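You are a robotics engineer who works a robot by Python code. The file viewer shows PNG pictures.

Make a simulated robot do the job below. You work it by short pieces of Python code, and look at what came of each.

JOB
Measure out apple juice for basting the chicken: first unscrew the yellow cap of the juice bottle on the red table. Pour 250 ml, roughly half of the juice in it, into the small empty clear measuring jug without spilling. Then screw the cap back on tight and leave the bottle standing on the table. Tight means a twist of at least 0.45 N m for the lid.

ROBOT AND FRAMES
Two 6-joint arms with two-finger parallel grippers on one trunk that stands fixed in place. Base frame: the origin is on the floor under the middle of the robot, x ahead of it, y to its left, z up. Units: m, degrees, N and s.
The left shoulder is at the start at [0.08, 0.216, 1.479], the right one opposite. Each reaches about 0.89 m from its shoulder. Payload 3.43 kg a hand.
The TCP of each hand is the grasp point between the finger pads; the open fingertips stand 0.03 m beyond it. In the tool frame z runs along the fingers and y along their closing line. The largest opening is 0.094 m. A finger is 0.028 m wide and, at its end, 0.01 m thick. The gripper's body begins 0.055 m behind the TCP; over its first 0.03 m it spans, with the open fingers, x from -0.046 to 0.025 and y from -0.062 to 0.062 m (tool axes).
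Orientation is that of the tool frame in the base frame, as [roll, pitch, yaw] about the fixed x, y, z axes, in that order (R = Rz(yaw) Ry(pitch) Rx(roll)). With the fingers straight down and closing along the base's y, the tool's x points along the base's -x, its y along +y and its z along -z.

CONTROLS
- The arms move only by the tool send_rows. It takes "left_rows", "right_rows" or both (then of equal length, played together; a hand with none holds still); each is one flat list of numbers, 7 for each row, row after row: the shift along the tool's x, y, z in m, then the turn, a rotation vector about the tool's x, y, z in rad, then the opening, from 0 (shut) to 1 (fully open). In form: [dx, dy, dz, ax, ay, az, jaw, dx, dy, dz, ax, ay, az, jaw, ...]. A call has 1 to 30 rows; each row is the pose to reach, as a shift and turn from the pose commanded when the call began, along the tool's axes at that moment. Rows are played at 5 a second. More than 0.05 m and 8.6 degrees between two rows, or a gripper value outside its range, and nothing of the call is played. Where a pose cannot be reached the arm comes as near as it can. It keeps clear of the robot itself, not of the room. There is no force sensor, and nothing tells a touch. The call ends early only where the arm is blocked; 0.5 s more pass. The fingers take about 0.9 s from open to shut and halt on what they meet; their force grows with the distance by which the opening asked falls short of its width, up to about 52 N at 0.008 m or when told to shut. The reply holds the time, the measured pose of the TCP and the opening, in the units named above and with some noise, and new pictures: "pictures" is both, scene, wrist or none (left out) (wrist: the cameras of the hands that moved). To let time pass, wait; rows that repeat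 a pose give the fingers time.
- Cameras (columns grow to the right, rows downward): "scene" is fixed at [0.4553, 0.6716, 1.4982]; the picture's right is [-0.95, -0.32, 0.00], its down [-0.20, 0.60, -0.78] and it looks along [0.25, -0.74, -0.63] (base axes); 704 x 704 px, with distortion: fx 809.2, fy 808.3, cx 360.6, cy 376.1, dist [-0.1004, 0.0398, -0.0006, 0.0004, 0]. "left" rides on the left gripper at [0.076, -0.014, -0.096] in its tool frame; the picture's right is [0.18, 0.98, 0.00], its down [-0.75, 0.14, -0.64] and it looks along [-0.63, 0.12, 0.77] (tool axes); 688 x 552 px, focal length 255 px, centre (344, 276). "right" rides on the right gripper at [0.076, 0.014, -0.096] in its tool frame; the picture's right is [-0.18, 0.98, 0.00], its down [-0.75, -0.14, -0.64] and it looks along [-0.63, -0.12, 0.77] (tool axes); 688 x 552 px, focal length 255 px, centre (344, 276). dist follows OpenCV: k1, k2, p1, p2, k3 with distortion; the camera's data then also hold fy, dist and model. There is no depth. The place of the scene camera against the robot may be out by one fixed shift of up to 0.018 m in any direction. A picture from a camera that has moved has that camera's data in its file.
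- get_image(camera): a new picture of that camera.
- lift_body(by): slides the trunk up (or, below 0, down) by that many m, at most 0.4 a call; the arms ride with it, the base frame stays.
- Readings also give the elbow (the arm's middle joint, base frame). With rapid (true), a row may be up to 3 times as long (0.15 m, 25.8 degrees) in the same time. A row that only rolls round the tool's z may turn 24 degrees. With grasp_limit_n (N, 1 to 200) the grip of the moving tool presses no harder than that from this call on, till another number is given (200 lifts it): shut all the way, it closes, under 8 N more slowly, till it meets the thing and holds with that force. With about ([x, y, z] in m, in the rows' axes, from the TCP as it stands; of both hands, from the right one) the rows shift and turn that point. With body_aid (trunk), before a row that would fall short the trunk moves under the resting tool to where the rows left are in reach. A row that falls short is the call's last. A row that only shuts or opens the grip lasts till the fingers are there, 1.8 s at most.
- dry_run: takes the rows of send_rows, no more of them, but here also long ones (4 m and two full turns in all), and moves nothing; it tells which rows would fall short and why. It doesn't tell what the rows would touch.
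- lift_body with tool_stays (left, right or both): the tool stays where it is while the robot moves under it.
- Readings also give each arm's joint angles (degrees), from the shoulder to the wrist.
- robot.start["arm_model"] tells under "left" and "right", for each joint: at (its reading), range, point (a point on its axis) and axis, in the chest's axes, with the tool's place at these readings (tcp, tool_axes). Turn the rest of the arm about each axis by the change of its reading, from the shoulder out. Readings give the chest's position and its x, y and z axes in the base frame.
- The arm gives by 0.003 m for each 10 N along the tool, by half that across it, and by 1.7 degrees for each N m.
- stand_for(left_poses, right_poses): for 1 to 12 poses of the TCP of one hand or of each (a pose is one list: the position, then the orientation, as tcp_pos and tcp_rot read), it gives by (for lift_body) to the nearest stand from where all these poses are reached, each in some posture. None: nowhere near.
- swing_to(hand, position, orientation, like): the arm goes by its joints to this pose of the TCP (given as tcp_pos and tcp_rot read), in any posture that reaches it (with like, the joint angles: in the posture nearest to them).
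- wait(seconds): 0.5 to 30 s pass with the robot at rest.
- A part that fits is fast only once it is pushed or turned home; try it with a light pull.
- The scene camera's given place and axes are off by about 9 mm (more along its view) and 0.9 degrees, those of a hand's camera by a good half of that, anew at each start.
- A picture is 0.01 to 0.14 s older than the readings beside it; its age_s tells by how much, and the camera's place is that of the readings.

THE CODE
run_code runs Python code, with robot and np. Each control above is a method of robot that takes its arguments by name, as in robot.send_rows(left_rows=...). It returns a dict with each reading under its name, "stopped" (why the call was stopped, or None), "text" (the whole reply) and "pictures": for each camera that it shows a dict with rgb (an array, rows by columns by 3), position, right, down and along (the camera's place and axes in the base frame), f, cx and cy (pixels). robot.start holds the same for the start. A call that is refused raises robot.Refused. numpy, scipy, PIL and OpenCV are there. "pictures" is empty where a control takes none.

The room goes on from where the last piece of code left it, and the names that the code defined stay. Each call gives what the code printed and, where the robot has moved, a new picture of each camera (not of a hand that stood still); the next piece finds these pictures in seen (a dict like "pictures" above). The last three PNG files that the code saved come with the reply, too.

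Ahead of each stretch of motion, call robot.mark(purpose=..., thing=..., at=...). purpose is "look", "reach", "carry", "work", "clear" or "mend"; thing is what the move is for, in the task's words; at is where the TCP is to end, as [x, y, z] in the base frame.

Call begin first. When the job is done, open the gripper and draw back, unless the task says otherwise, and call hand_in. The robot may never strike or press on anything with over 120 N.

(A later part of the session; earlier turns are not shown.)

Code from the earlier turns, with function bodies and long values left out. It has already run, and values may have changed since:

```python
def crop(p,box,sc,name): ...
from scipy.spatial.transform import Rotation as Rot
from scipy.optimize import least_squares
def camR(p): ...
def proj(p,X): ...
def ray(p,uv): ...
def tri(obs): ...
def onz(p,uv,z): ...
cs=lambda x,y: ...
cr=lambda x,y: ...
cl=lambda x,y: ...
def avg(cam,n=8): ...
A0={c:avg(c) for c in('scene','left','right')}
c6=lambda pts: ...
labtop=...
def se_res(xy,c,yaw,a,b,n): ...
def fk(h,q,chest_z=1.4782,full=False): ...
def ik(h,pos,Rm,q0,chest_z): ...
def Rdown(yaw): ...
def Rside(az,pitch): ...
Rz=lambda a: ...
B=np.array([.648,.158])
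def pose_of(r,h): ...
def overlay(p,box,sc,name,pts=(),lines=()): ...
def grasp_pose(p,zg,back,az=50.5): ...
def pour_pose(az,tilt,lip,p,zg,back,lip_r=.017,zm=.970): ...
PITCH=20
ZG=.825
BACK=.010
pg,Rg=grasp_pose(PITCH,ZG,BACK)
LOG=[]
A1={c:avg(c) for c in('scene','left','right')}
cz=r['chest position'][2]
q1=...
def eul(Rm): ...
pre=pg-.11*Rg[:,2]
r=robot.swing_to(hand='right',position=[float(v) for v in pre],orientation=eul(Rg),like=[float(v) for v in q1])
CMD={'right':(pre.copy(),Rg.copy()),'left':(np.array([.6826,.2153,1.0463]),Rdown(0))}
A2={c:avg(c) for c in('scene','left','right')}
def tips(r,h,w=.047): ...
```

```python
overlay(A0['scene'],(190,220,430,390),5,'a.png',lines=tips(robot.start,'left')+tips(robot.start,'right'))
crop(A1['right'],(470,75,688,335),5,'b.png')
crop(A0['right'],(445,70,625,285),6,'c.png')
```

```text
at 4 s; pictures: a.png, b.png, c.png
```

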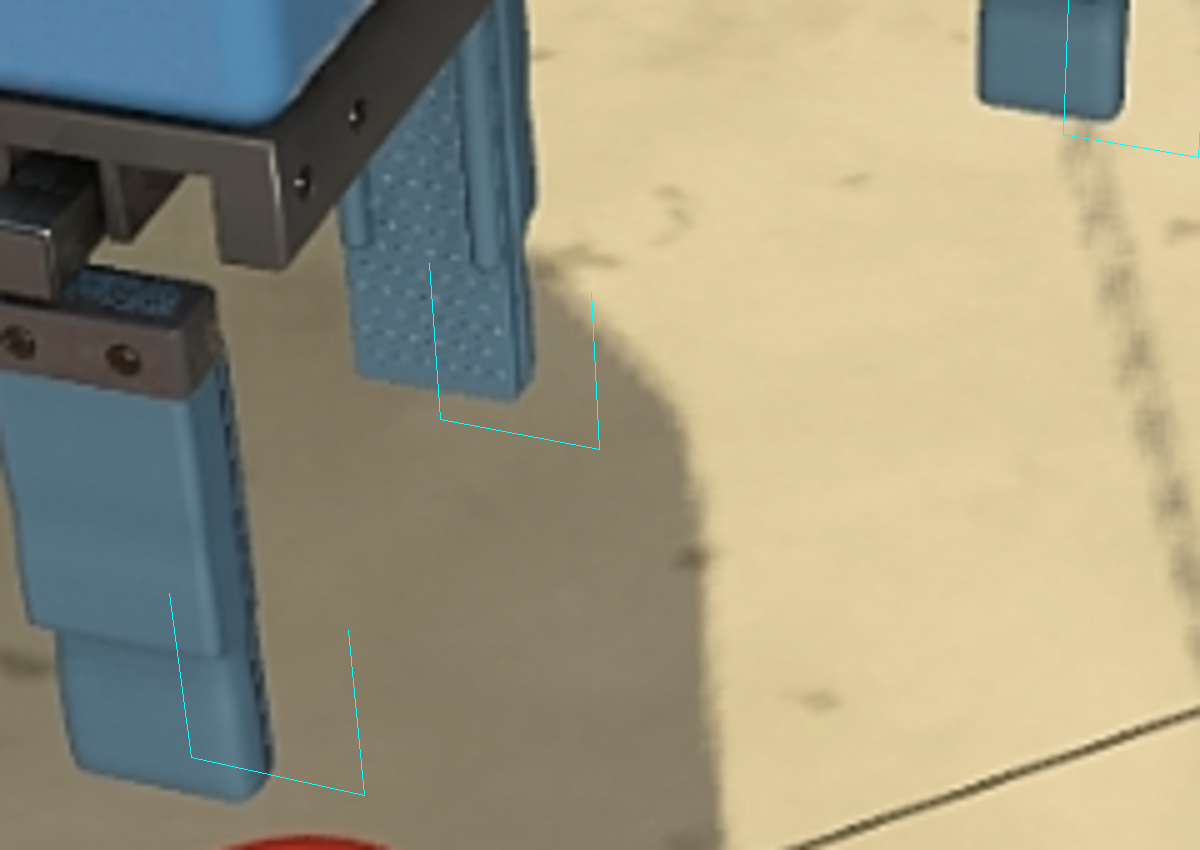

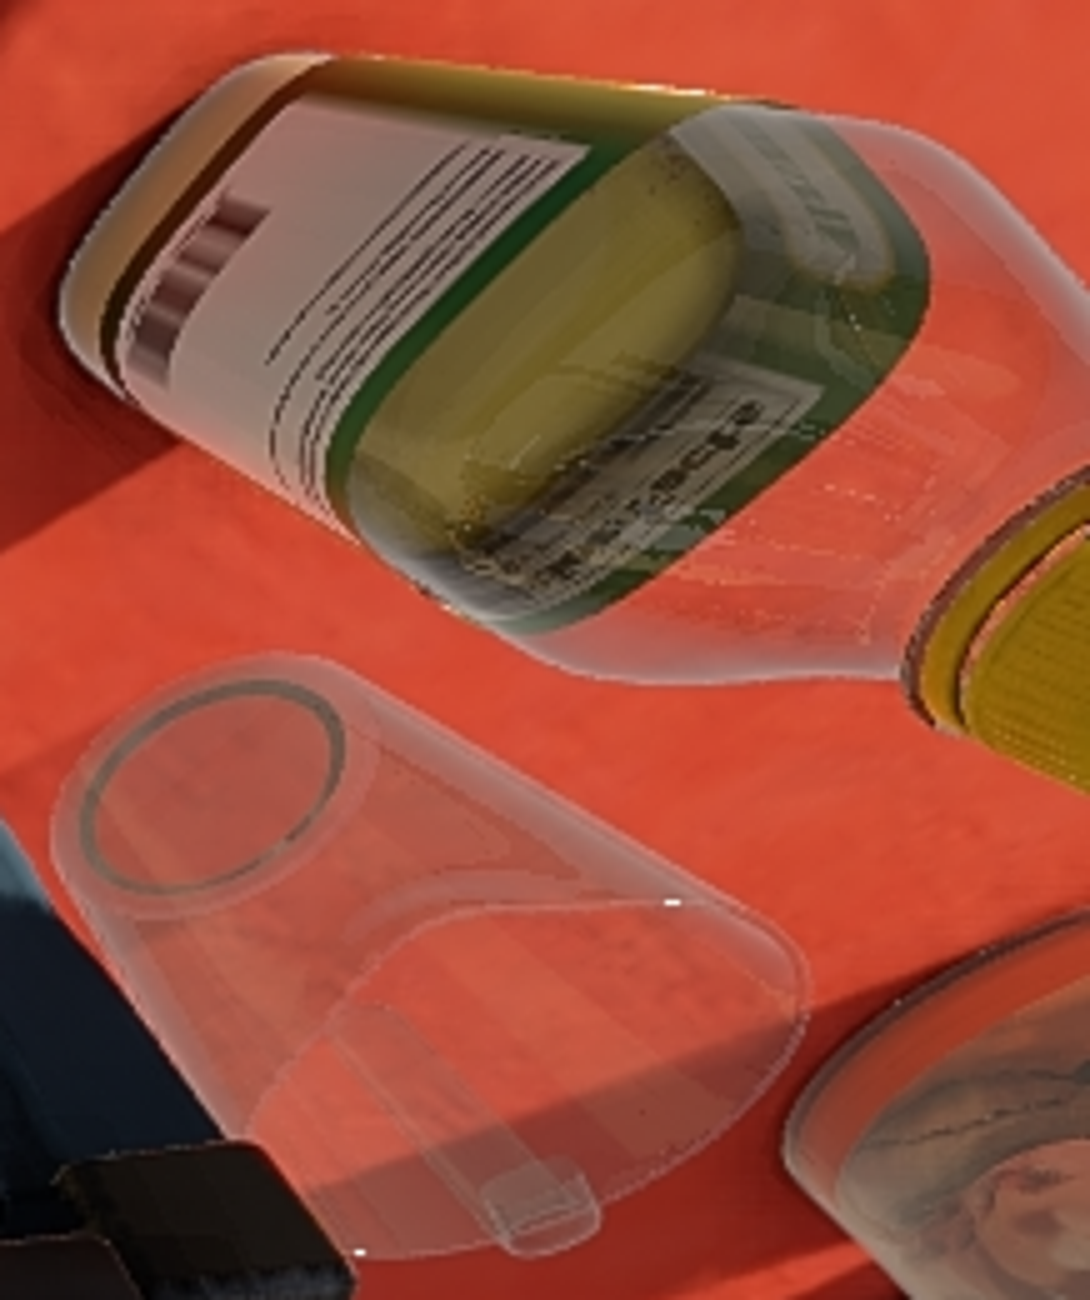

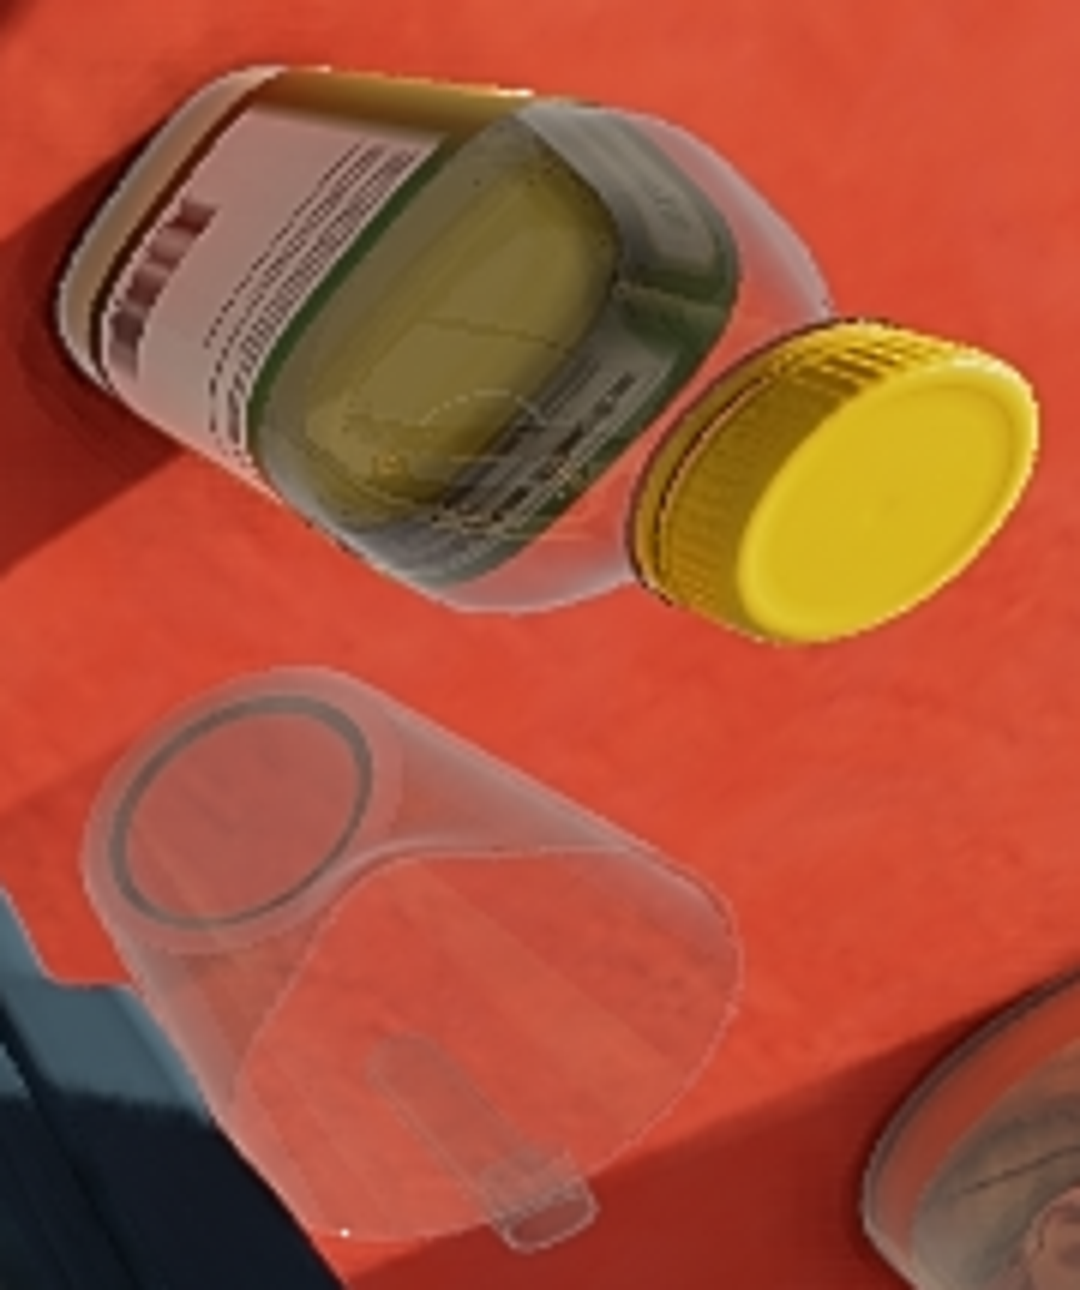

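```python
def U(x0,y0,sc,pts): return np.array([(x0+x/sc,y0+y/sc) for x,y in pts])
def corr(p,d):
    q=dict(p); Rc=camR(p); q['position']=p['position']+Rc@d[:3]; Rn=Rc@Rot.from_rotvec(d[3:6]).as_matrix()
    q['right'],q['down'],q['along']=Rn.T; return q
PAR={}  # name:(init,prior sd)
def par(n,v,sd=None): PAR[n]=(np.atleast_1d(np.array(v,float)),None if sd is None else np.atleast_1d(np.array(sd,float)))
par('scene',np.zeros(6),[.005,.005,.008,.009,.009,.009]); par('left',np.zeros(6),[.003]*3+[.005]*3); par('right',np.zeros(6),[.003]*3+[.005]*3)
par('B',[.648,.158]);par('yaw',.88);par('ab',[.0375,.0375]);par('n',3.5,.5);par('zl',[.775,.872]);par('zc',.973)
par('J',[.811,.189]);par('ring',[.04,.735]);par('rim',[.06,.875]);par('tip',[.014,.0465,.03],[.0007,.0007,.0005])
VIEWS={}
def view(i,c): 
    k=f'{c}{i}'
    if k not in VIEWS:
        VIEWS[k]=(LOG[i]['pics'][c],c)
        if c!='scene': par(k,np.zeros(6),[.0005]*3+[.0015]*3)
    return k
def cam(v,k):
    p,c=VIEWS[k]; return corr(p,v[c]+(v[k] if c!='scene' else 0))
def camc(p,c): return corr(p,V[c])
th=np.linspace(0,2*np.pi,145)
def sup(v,z,off=0,B_=None,yaw=None):
    n=v['n'][0]; c,s=np.cos(th),np.sin(th); rr=((np.abs(c)/(v['ab'][0]+off))**n+(np.abs(s)/(v['ab'][1]+off))**n)**(-1/n); y=v['yaw'][0] if yaw is None else yaw
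    B_=v['B'] if B_ is None else B_
    return np.c_[B_[0]+rr*np.cos(th+y),B_[1]+rr*np.sin(th+y),np.full_like(th,z)]
def circ(c,rad,z): return np.c_[c[0]+rad*np.cos(th),c[1]+rad*np.sin(th),np.full_like(th,z)]
def pd(poly,uv):
    a=poly[:-1];e=poly[1:]-a; w=uv[:,None]-a[None]; t=np.clip((w*e).sum(2)/(e*e).sum(1),0,1); dd=w-t[...,None]*e; D=np.linalg.norm(dd,axis=2); j=D.argmin(1); i=np.arange(len(uv))
    return D[i,j]*np.sign(e[j,0]*dd[i,j,1]-e[j,1]*dd[i,j,0])
OBS=[]
def o_curve(k,f,uv,sd=.6,name=''): OBS.append((name+k,lambda v:pd(proj(cam(v,k),f(v)),uv)/sd))
def o_pt(k,f,uv,sd=.6,name=''): OBS.append((name+k,lambda v:(proj(cam(v,k),f(v))-uv).ravel()/sd))
def o_sil(k,uv,sd=.6):
    def f(v):
        p=cam(v,k); P=sup(v,0)[:,:2]-p['position'][:2]; c=v['B']-p['position'][:2]; out=[]
        ang=lambda w:np.arctan2(c[0]*w[...,1]-c[1]*w[...,0],w@c)
        A=ang(P)
        for u in uv:
            d=ray(p,u); a=ang(d[:2]); out.append((a-(A.max() if a>0 else A.min()))*np.linalg.norm(d[:2])*p['f']/sd)
        return np.array(out)
    OBS.append(('sil'+k,f))
def tipf(i,h,sg):
    p,Rm=pose_of(LOG[i]['r'],h); return lambda v:np.array([p+Rm@(v['tip']*[sx,sy,1]) for sx,sy in sg])
s0=view(0,'scene'); l0,l1,r0,r1,r2=view(0,'left'),view(1,'left'),view(0,'right'),view(1,'right'),view(2,'right')
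o_pt(s0,tipf(2,'right',[(-1,-1),(1,-1),(-1,1)]),U(350,380,7,[(140,492),(190,587),(511,889)]),1.,'tip')
o_pt(s0,tipf(2,'left',[(-1,-1),(1,-1),(1,1)]),U(190,340,7,[(570,381),(768,423),(474,958)]),1.,'tip')
o_pt(s0,tipf(0,'left',[(-1,-1),(1,-1),(1,1)]),U(190,220,5,[(357,376),(514,403),(274,768)]),1.,'tip')
o_pt(s0,tipf(0,'right',[(1,1)]),U(190,220,5,[(1124,106)]),1.5,'tip')
def tipcam(c):
    p0=LOG[0]['pics'][c]; pp,Rm=pose_of(LOG[0]['r'],c); return p0,pp,Rm
# hand cameras on their own fingers (nominal mount)
MOUNT={}
for c,sg in(('left',-1),('right',1)):
    acc=[]
    for i in range(3):
        pp,Rm=pose_of(LOG[i]['r'],c); p=LOG[i]['pics'][c]; acc.append(np.r_[(p['position']-pp)@Rm,(Rm.T@camR(p)).T.ravel()])
    print(c,np.array(acc)[:,:6])
    m=np.mean(acc,0); MOUNT[c]=dict(position=m[:3],right=m[3:6],down=m[6:9],along=m[9:12],f=255.2,cx=344.,cy=276.)
def o_own(c,uv,sd=1.):
    OBS.append(('own'+c,lambda v:(proj(corr(MOUNT[c],v[c]),np.array([v['tip']*[sx,sy,1] for sx,sy in[(1,-1),(-1,-1),(1,1),(-1,1)]]))-uv).ravel()/sd))
o_own('right',U(130,0,3,[(371,714),(422,822),(869,631),(869,760)]))
o_own('left',U(130,180,3,[(390,63),(392,196),(884,153),(834,265)]))
lt=lambda v:sup(v,v['zl'][1]); lb=lambda v:sup(v,v['zl'][0]); cc=lambda v:np.r_[v['B'],v['zc']]
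o_curve(s0,lt,np.array(labtop),name='lt'); o_curve(s0,lb,U(275,405,6,[(180,1075),(240,1140),(310,1168),(370,1165),(450,1138),(520,1100),(585,1050)]),name='lb')
o_curve(r2,lt,U(130,0,3,[(545,779),(600,780),(680,768),(740,758),(785,742)]),name='lt'); o_curve(r2,lb,U(130,0,3,[(456,368),(500,347),(580,327),(660,310),(700,305),(735,309)]),name='lb')
o_curve(r1,lt,U(470,75,5,[(670,130),(580,192),(480,282),(390,378),(350,470),(372,550),(530,634),(600,614),(700,546),(800,460),(890,372),(930,280),(900,195),(830,120)]),name='lt')
o_curve(r1,lb,U(470,75,5,[(320,62),(240,125),(170,202),(110,290),(98,345)]),name='lb')
o_curve(r0,lt,U(445,70,6,[(515,112),(430,180),(340,275),(280,365),(262,450),(430,585),(500,565),(580,492),(660,410),(725,325),(738,265),(700,190)]),name='lt')
o_sil(r2,U(130,0,3,[(436,280),(455,372),(490,545),(540,765),(733,230),(741,320),(770,555),(791,730)]))
o_sil(r1,U(470,75,5,[(400,60),(550,74),(700,93),(150,420),(260,485),(350,541)]))
o_sil(s0,U(275,405,6,[(103,640),(120,840),(138,1020),(601,660),(599,850),(596,1040)]),.8)
o_pt(s0,cc,U(275,405,6,[(330,158)]),name='cap'); o_pt(l0,cc,U(255,40,10,[(347,683)]),.4,'cap'); o_pt(l1,cc,U(215,35,5,[(222,487)]),.4,'cap'); o_pt(r0,cc,U(445,70,6,[(890,505)]),.5,'cap')
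rg=lambda v:circ(v['J'],*v['ring']); rm=lambda v:circ(v['J'],*v['rim'])
o_curve(s0,rg,U(70,430,7,[(610,1000),(660,880),(760,812),(870,790),(1000,825),(1080,950),(1040,1075),(930,1152),(810,1172),(670,1120)]),name='ring')
o_curve(l1,rg,U(215,35,5,[(392,870),(425,800),(500,774),(580,805),(613,880),(580,955),(505,980),(425,945)]),name='ring')
o_curve(r1,rg,U(470,75,5,[(87,825),(140,735),(260,686),(320,703),(338,750),(290,840),(165,890),(105,870)]),name='ring')
o_curve(r0,rg,U(445,70,6,[(116,850),(170,755),(285,705),(345,727),(366,775),(320,865),(200,924),(135,900)]),name='ring')
o_curve(s0,rm,U(70,430,7,[(303,420),(350,295),(470,180),(620,110),(770,90),(900,108),(400,620),(520,675),(650,687),(800,662),(930,600),(1020,520)]),name='rim')
o_curve(l1,rm,U(215,35,5,[(221,1090),(250,1190),(340,1265),(450,1294),(640,1210),(672,1120),(640,1025),(560,960)]),name='rim')
o_curve(r1,rm,U(470,75,5,[(730,910),(790,950),(807,1005),(760,1095),(650,1185),(440,1252),(360,1256)]),name='rim')
def solve():
    global V
    names=list(PAR); sz=np.cumsum([0]+[len(PAR[n][0]) for n in names])
    un=lambda x:{n:x[sz[i]:sz[i+1]] for i,n in enumerate(names)}
    def res(x):
        v=un(x); return np.concatenate([f(v) for _,f in OBS]+[(v[n]-PAR[n][0])/PAR[n][1] for n in names if PAR[n][1] is not None])
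    x0=np.concatenate([globals().get('V',{}).get(n,PAR[n][0]) for n in names])
    f=least_squares(res,x0,x_scale='jac',loss='soft_l1',f_scale=2,max_nfev=25); V=un(f.x)
    sd=un(np.sqrt(np.diag(np.linalg.pinv(f.jac.T@f.jac))))
    for n in names:
        if n not in VIEWS: print(n,V[n],'+-',sd[n])
    print({n:round(float(np.sqrt(np.mean(g(V)**2))),1) for n,g in OBS})
solve(); print(np.degrees(V['yaw']))
```

```text
left [[ 0.0754 -0.0135 -0.0949  0.185   0.9827  0.0025]
 [ 0.0769 -0.0137 -0.0962  0.1848  0.9828  0.0035]
 [ 0.0751 -0.013  -0.0975  0.1852  0.9827  0.0016]]
right [[ 0.0773  0.0156 -0.0953 -0.1838  0.983   0.0027]
 [ 0.0771  0.0149 -0.0956 -0.1837  0.983   0.0024]
 [ 0.0778  0.0145 -0.0975 -0.1838  0.983  -0.0026]]
scene [ 0.0057 -0.003   0.0088 -0.0146  0.0102  0.0136] +- [0.0022 0.0017 0.0023 0.0022 0.003  0.0026]
left [ 0.0016  0.0005 -0.008  -0.0045 -0.0012 -0.007 ] +- [0.0005 0.0006 0.001  0.0025 0.0026 0.0034]
right [ 0.004  -0.001  -0.0055  0.0062 -0.0045 -0.0015] +- [0.0006 0.0006 0.0008 0.0022 0.0029 0.002 ]
B [0.6446 0.1577] +- [0.0004 0.0004]
yaw [0.8657] +- [0.0123]
ab [0.0379 0.0374] +- [0.0002 0.0002]
n [3.248] +- [0.0862]
zl [0.7697 0.8729] +- [0.0007 0.0006]
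zc [0.9775] +- [0.0007]
J [0.8091 0.1888] +- [0.0007 0.0007]
ring [0.0383 0.739 ] +- [0.0002 0.0014]
rim [0.0585 0.8841] +- [0.0003 0.001 ]
tip [0.0141 0.0478 0.0295] +- [0.0002 0.0003 0.0005]
{'tipscene0': 0.5, 'ownright': 0.4, 'ownleft': 0.6, 'ltscene0': 0.9, 'lbscene0': 1.1, 'ltright2': 0.5, 'lbright2': 0.2, 'ltright1': 1.2, 'lbright1': 0.5, 'ltright0': 0.7, 'silright2': 1.1, 'silright1': 0.6, 'silscene0': 0.3, 'capscene0': 0.5, 'capleft0': 0.2, 'capleft1': 0.0, 'capright0': 0.4, 'ringscene0': 0.8, 'ringleft1': 0.5, 'ringright1': 0.4, 'ringright0': 0.6, 'rimscene0': 0.5, 'rimleft1': 1.5, 'rimright1': 0.8}
[49.6021]
at 4 s; pictures: none, as the robot has not moved
```

```python
from scipy.spatial.transform import Slerp
CMD['left']=(np.array([.6822,.2153,1.046]),Rdown(0)); JAW={'left':1.,'right':1.}
def rows_of(h,path):
    p0,R0=CMD[h]; out=[]
    for p,Rm,j in path: out+=list((np.array(p)-p0)@R0)+list(Rot.from_matrix(R0.T@Rm).as_rotvec())+[j]
    return [float(x) for x in out]
def send(left=None,right=None,dry=False,quiet=False,**kw):
    n=max(len(left or []),len(right or [])); a={}
    for h,pth in(('left',left),('right',right)):
        if pth: a[h+'_rows']=rows_of(h,list(pth)+[pth[-1]]*(n-len(pth)))
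    if dry:
        r=robot.dry_run(**a); print(r['text']); return r
    r=robot.send_rows(**a,**kw)
    for h,pth in(('left',left),('right',right)):
        if pth: CMD[h]=(np.array(pth[-1][0],float),pth[-1][1]); JAW[h]=pth[-1][2]
    if r['stopped']: print('STOPPED',r['stopped'],r['text'])
    elif 'short' in r['text']: print(r['text'])
    if not quiet: report(r)
    return r
def report(r):
    print('t',r['clock'],'chest',r['chest position'][2])
    for h in('left','right'):
        p,Rm=pose_of(r,h); print(' ',h,p,'err mm',np.round((p-CMD[h][0])*1000,1),'deg',np.round(Rot.from_matrix(Rm@CMD[h][1].T).as_rotvec(degrees=True),2),'w',r[h+'_gripper_width'],r[h+'_joint angles'])
sm=lambda t:t*t*(3-2*t)
def seg(a,b,n,j0,j1=None,ease=True):
    j1=j0 if j1 is None else j1; sl=Slerp([0,1],Rot.from_matrix([a[1],b[1]])); out=[]
    for i in range(1,n+1):
        t=sm(i/n) if ease else i/n; out.append((a[0]+(b[0]-a[0])*t,sl(t).as_matrix(),j0+(j1-j0)*t))
    return out
B=V['B'].copy(); AZ=49.8
pg,Rg=grasp_pose(PITCH,ZG,BACK,AZ)
right=seg(CMD['right'],(pg,Rg),10,1.)
left=seg(CMD['left'],(np.r_[B,1.018],Rdown(-83)),10,1.,.8,ease=False)
send(left,right,dry=True)
robot.mark(purpose='reach',thing='juice bottle (right hand) and its yellow cap (left hand)',at=[float(v) for v in pg])
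r=send(left,right)
A3={c:avg(c) for c in('scene','left','right')}; LOG.append(dict(r=r,pics=A3))
crop(A3['left'],(200,100,480,330),4,'a.png')
crop(A3['scene'],(230,340,440,630),4,'b.png')
```

```text
every row is in reach
t 7.3 chest 1.3715
  left [0.645  0.1588 1.0176] err mm [ 0.4  1.1 -0.4] deg [ 0.01 -0.1   0.  ] w 0.075 [-5.8, 40.7, 0.0, 74.5, 0.0, -115.1, -77.0]
  right [0.6367 0.1506 0.825 ] err mm [-1.4  0.5  0. ] deg [ 0.17 -0.1  -0.31] w 0.0942 [-26.8, 34.0, 0.0, 24.5, 114.4, -23.6, -124.5]
at 7 s; pictures: scene, right, left, a.png, b.png
```

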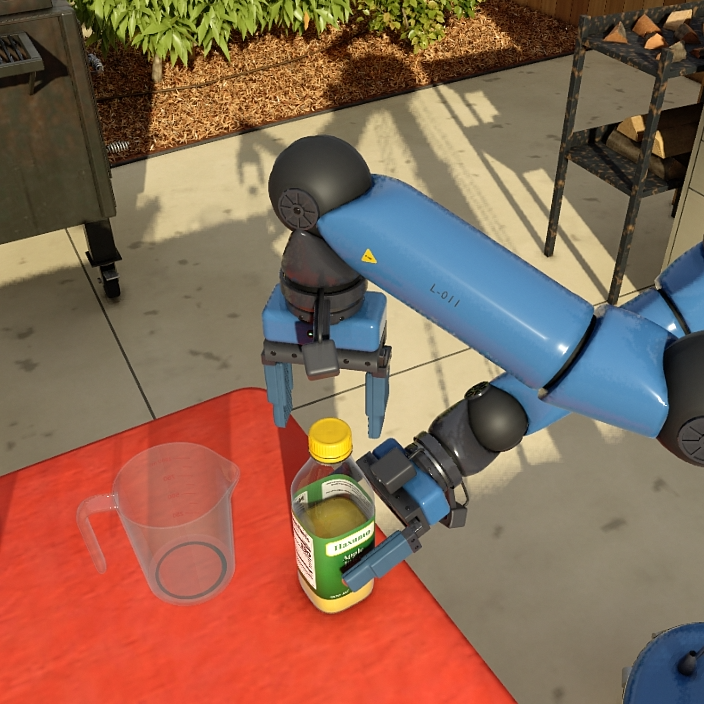

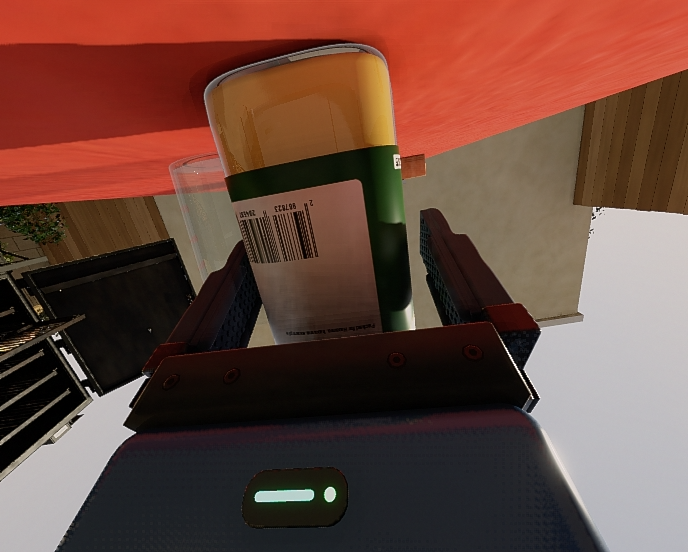

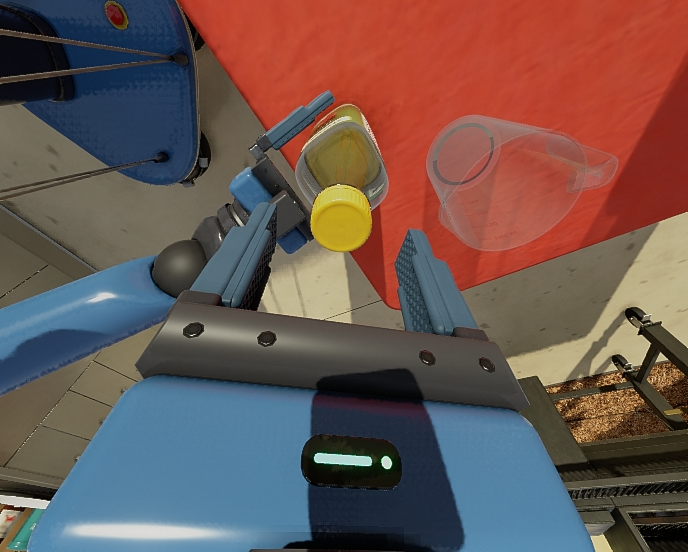

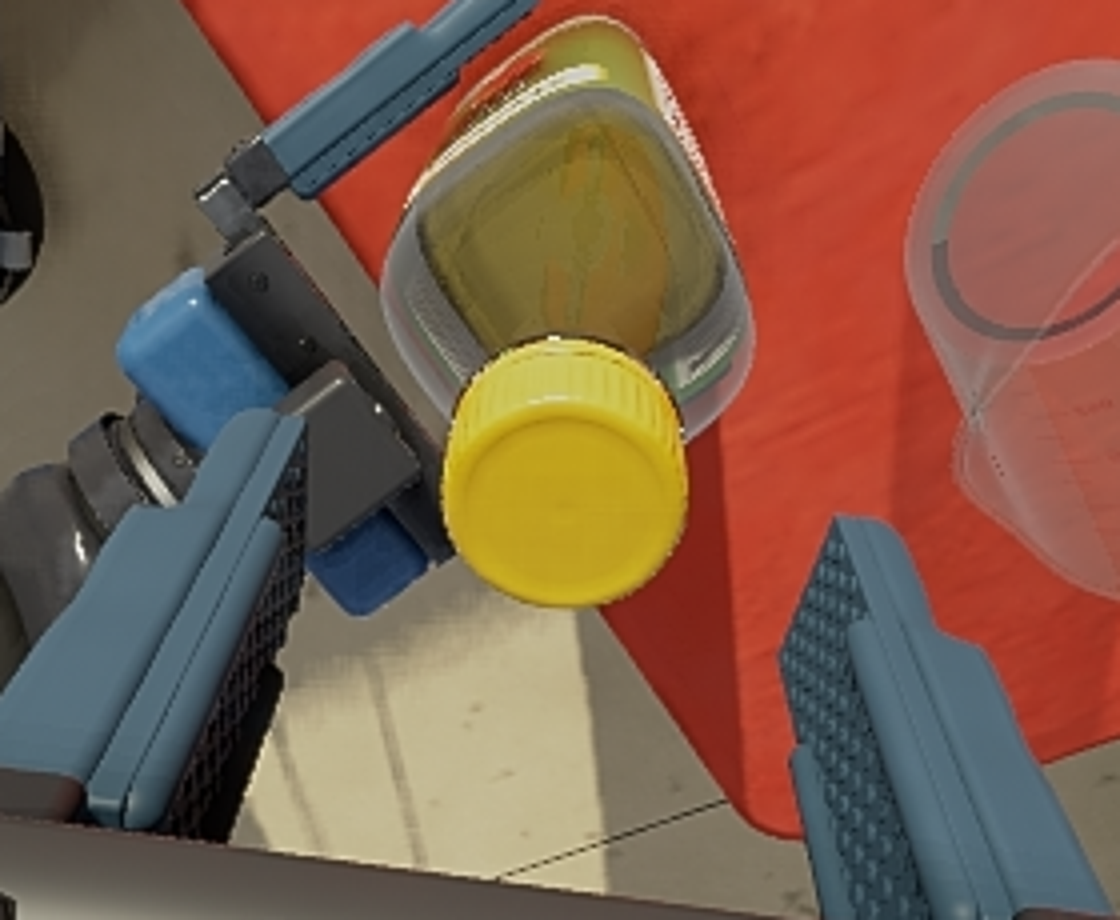

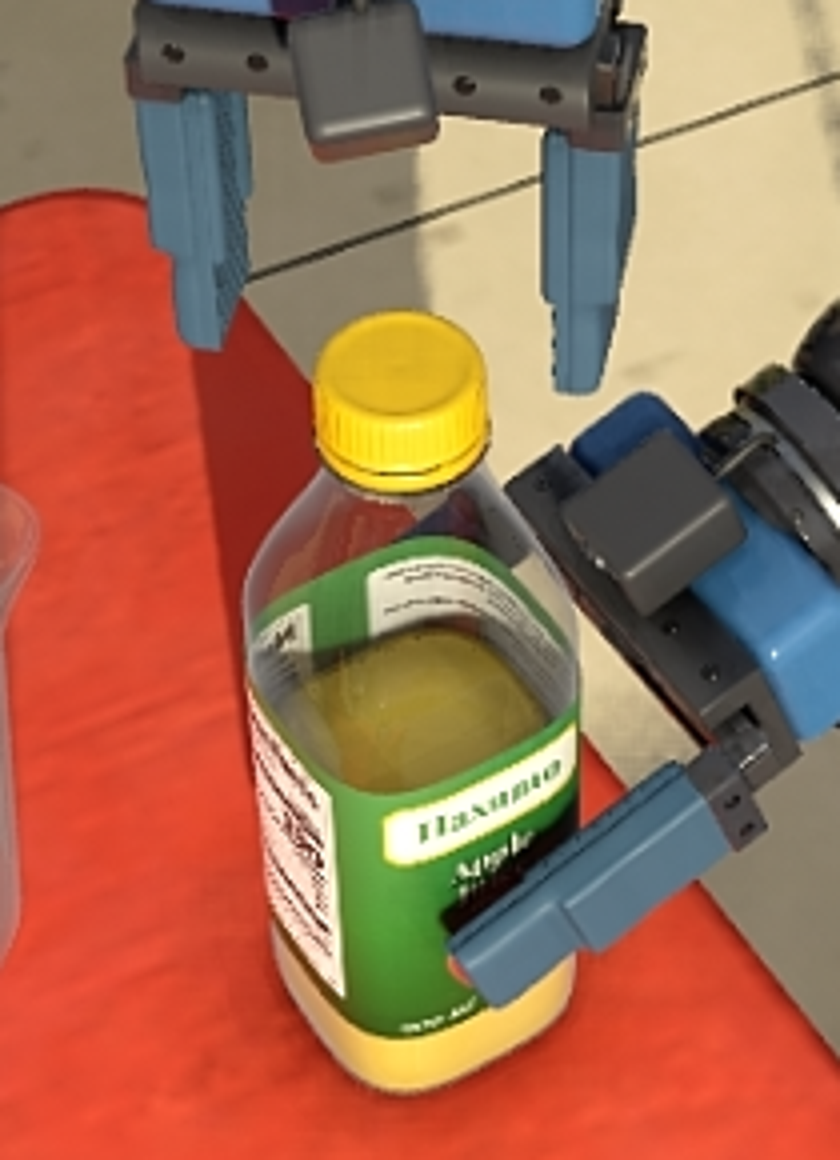

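```python
l3,r3=view(3,'left'),view(3,'right')
o_pt(l3,cc,U(200,100,4,[(567,502)]),.5,'cap')
o_curve(l3,rg,U(200,100,4,[(938,250),(965,170),(1030,113),(1100,99),(965,312),(1030,335),(1090,318)]),name='ring')
solve()
print(np.degrees(V['yaw']))
overlay(camc(A3['right'],'right'),(170,20,470,360),4,'a.png',lines=[sup(V,V['zl'][0]),sup(V,V['zl'][1]),sup(V,.739),sup(V,.825)])
overlay(camc(A3['left'],'left'),(290,90,630,270),4,'b.png',lines=[rg(V),rm(V),circ(V['B'],.021,V['zc'][0]),lt(V)],pts=[cc(V)])
overlay(camc(A3['scene'],'scene'),(255,390,400,490),8,'c.png',lines=tips(r,'left',.0375)+[circ(V['B'],.0205,V['zc'][0]),circ(V['B'],.0205,V['zc'][0]-.02)])
```

```text
scene [ 0.0051 -0.0025  0.0092 -0.0144  0.0107  0.0155] +- [0.0021 0.0017 0.0023 0.0022 0.0029 0.0025]
left [ 0.0019  0.0009 -0.0076 -0.0035 -0.0027 -0.0085] +- [0.0005 0.0006 0.0009 0.0022 0.0024 0.0029]
right [ 0.0039 -0.0011 -0.0051  0.0059 -0.0041 -0.0006] +- [0.0006 0.0005 0.0008 0.0022 0.0028 0.002 ]
B [0.645  0.1579] +- [0.0003 0.0004]
yaw [0.8636] +- [0.0121]
ab [0.0379 0.0374] +- [0.0002 0.0002]
n [3.2514] +- [0.0864]
zl [0.7696 0.8727] +- [0.0007 0.0006]
zc [0.9767] +- [0.0007]
J [0.8094 0.1888] +- [0.0007 0.0006]
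ring [0.0384 0.7393] +- [0.0002 0.0014]
rim [0.0585 0.8842] +- [0.0003 0.0009]
tip [0.014  0.0477 0.0296] +- [0.0002 0.0003 0.0005]
{'tipscene0': 0.7, 'ownright': 0.5, 'ownleft': 0.9, 'ltscene0': 0.8, 'lbscene0': 1.1, 'ltright2': 0.5, 'lbright2': 0.2, 'ltright1': 1.2, 'lbright1': 0.5, 'ltright0': 0.7, 'silright2': 1.1, 'silright1': 0.6, 'silscene0': 0.4, 'capscene0': 0.5, 'capleft0': 0.1, 'capleft1': 0.4, 'capright0': 0.7, 'ringscene0': 0.9, 'ringleft1': 0.5, 'ringright1': 0.4, 'ringright0': 0.6, 'rimscene0': 0.5, 'rimleft1': 1.5, 'rimright1': 0.8, 'capleft3': 1.9, 'ringleft3': 0.7}
[49.4807]
at 7 s; pictures: a.png, b.png, c.png
```

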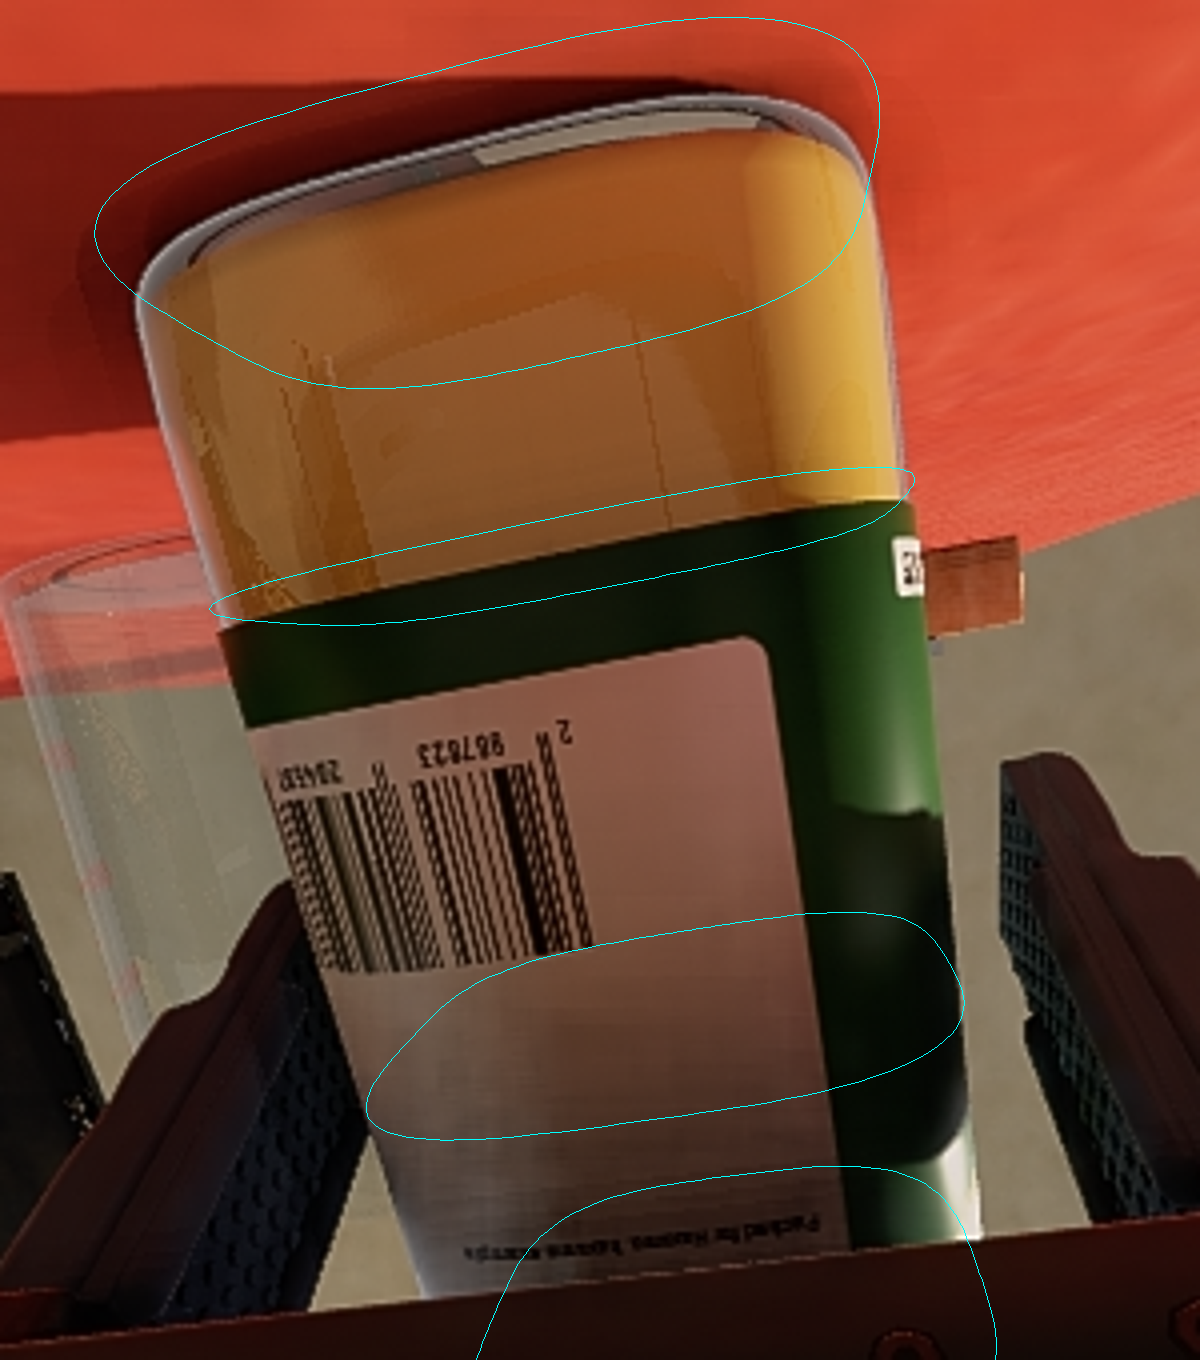

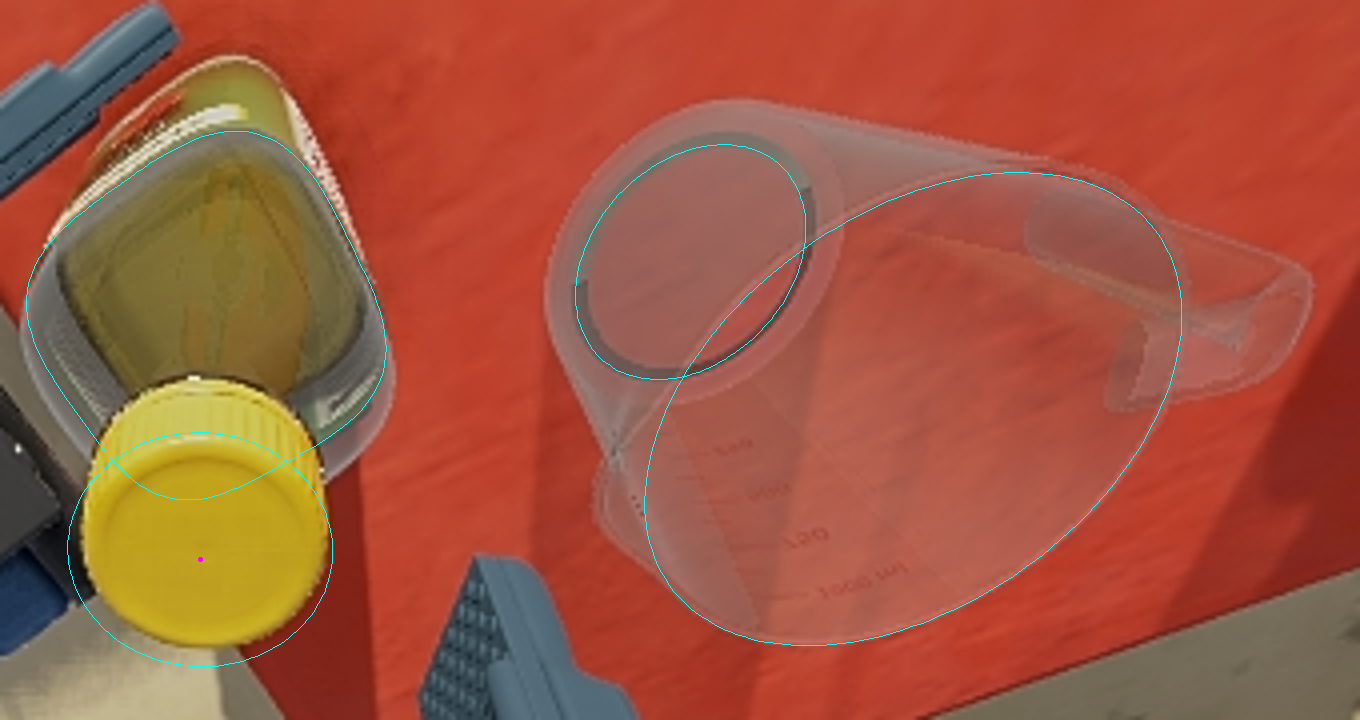

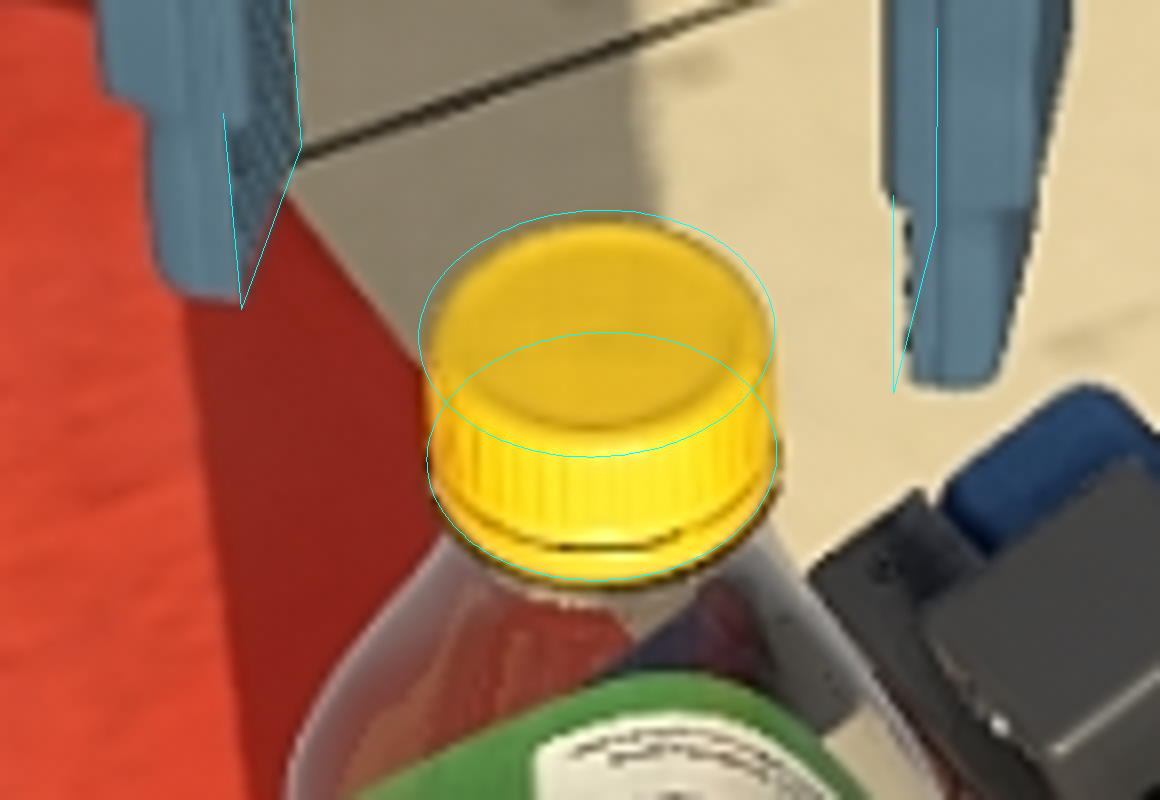

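```python
robot.mark(purpose='reach',thing='juice bottle (right hand grips it) and its yellow cap (left hand)',at=[float(B[0]),float(B[1]),.993])
left=seg(CMD['left'],(np.r_[.645,.158,1.014],Rdown(-168)),10,.8,.66,ease=False)
right=[(*CMD['right'],0.)]*10
r=send(left,right,grasp_limit_n=42)
A4={c:avg(c) for c in('scene','left','right')}; LOG.append(dict(r=r,pics=A4))
crop(A4['left'],(240,140,440,320),6,'a.png')
crop(A4['scene'],(255,370,400,490),8,'b.png')
crop(A4['right'],(170,20,470,360),4,'c.png')
```

```text
t 9.9 chest 1.3715
  left [0.6444 0.1586 1.0156] err mm [-0.6  0.6  1.6] deg [ 0.06  0.22 -0.1 ] w 0.0618 [-5.8, 40.6, 0.0, 74.3, -0.1, -115.1, -162.4]
  right [0.6367 0.1502 0.8254] err mm [-1.4  0.1  0.4] deg [ 0.07  0.08 -0.22] w 0.0765 [-26.8, 33.8, 0.0, 25.1, 113.2, -23.3, -123.1]
at 10 s; pictures: scene, right, left, a.png, b.png, c.png
```

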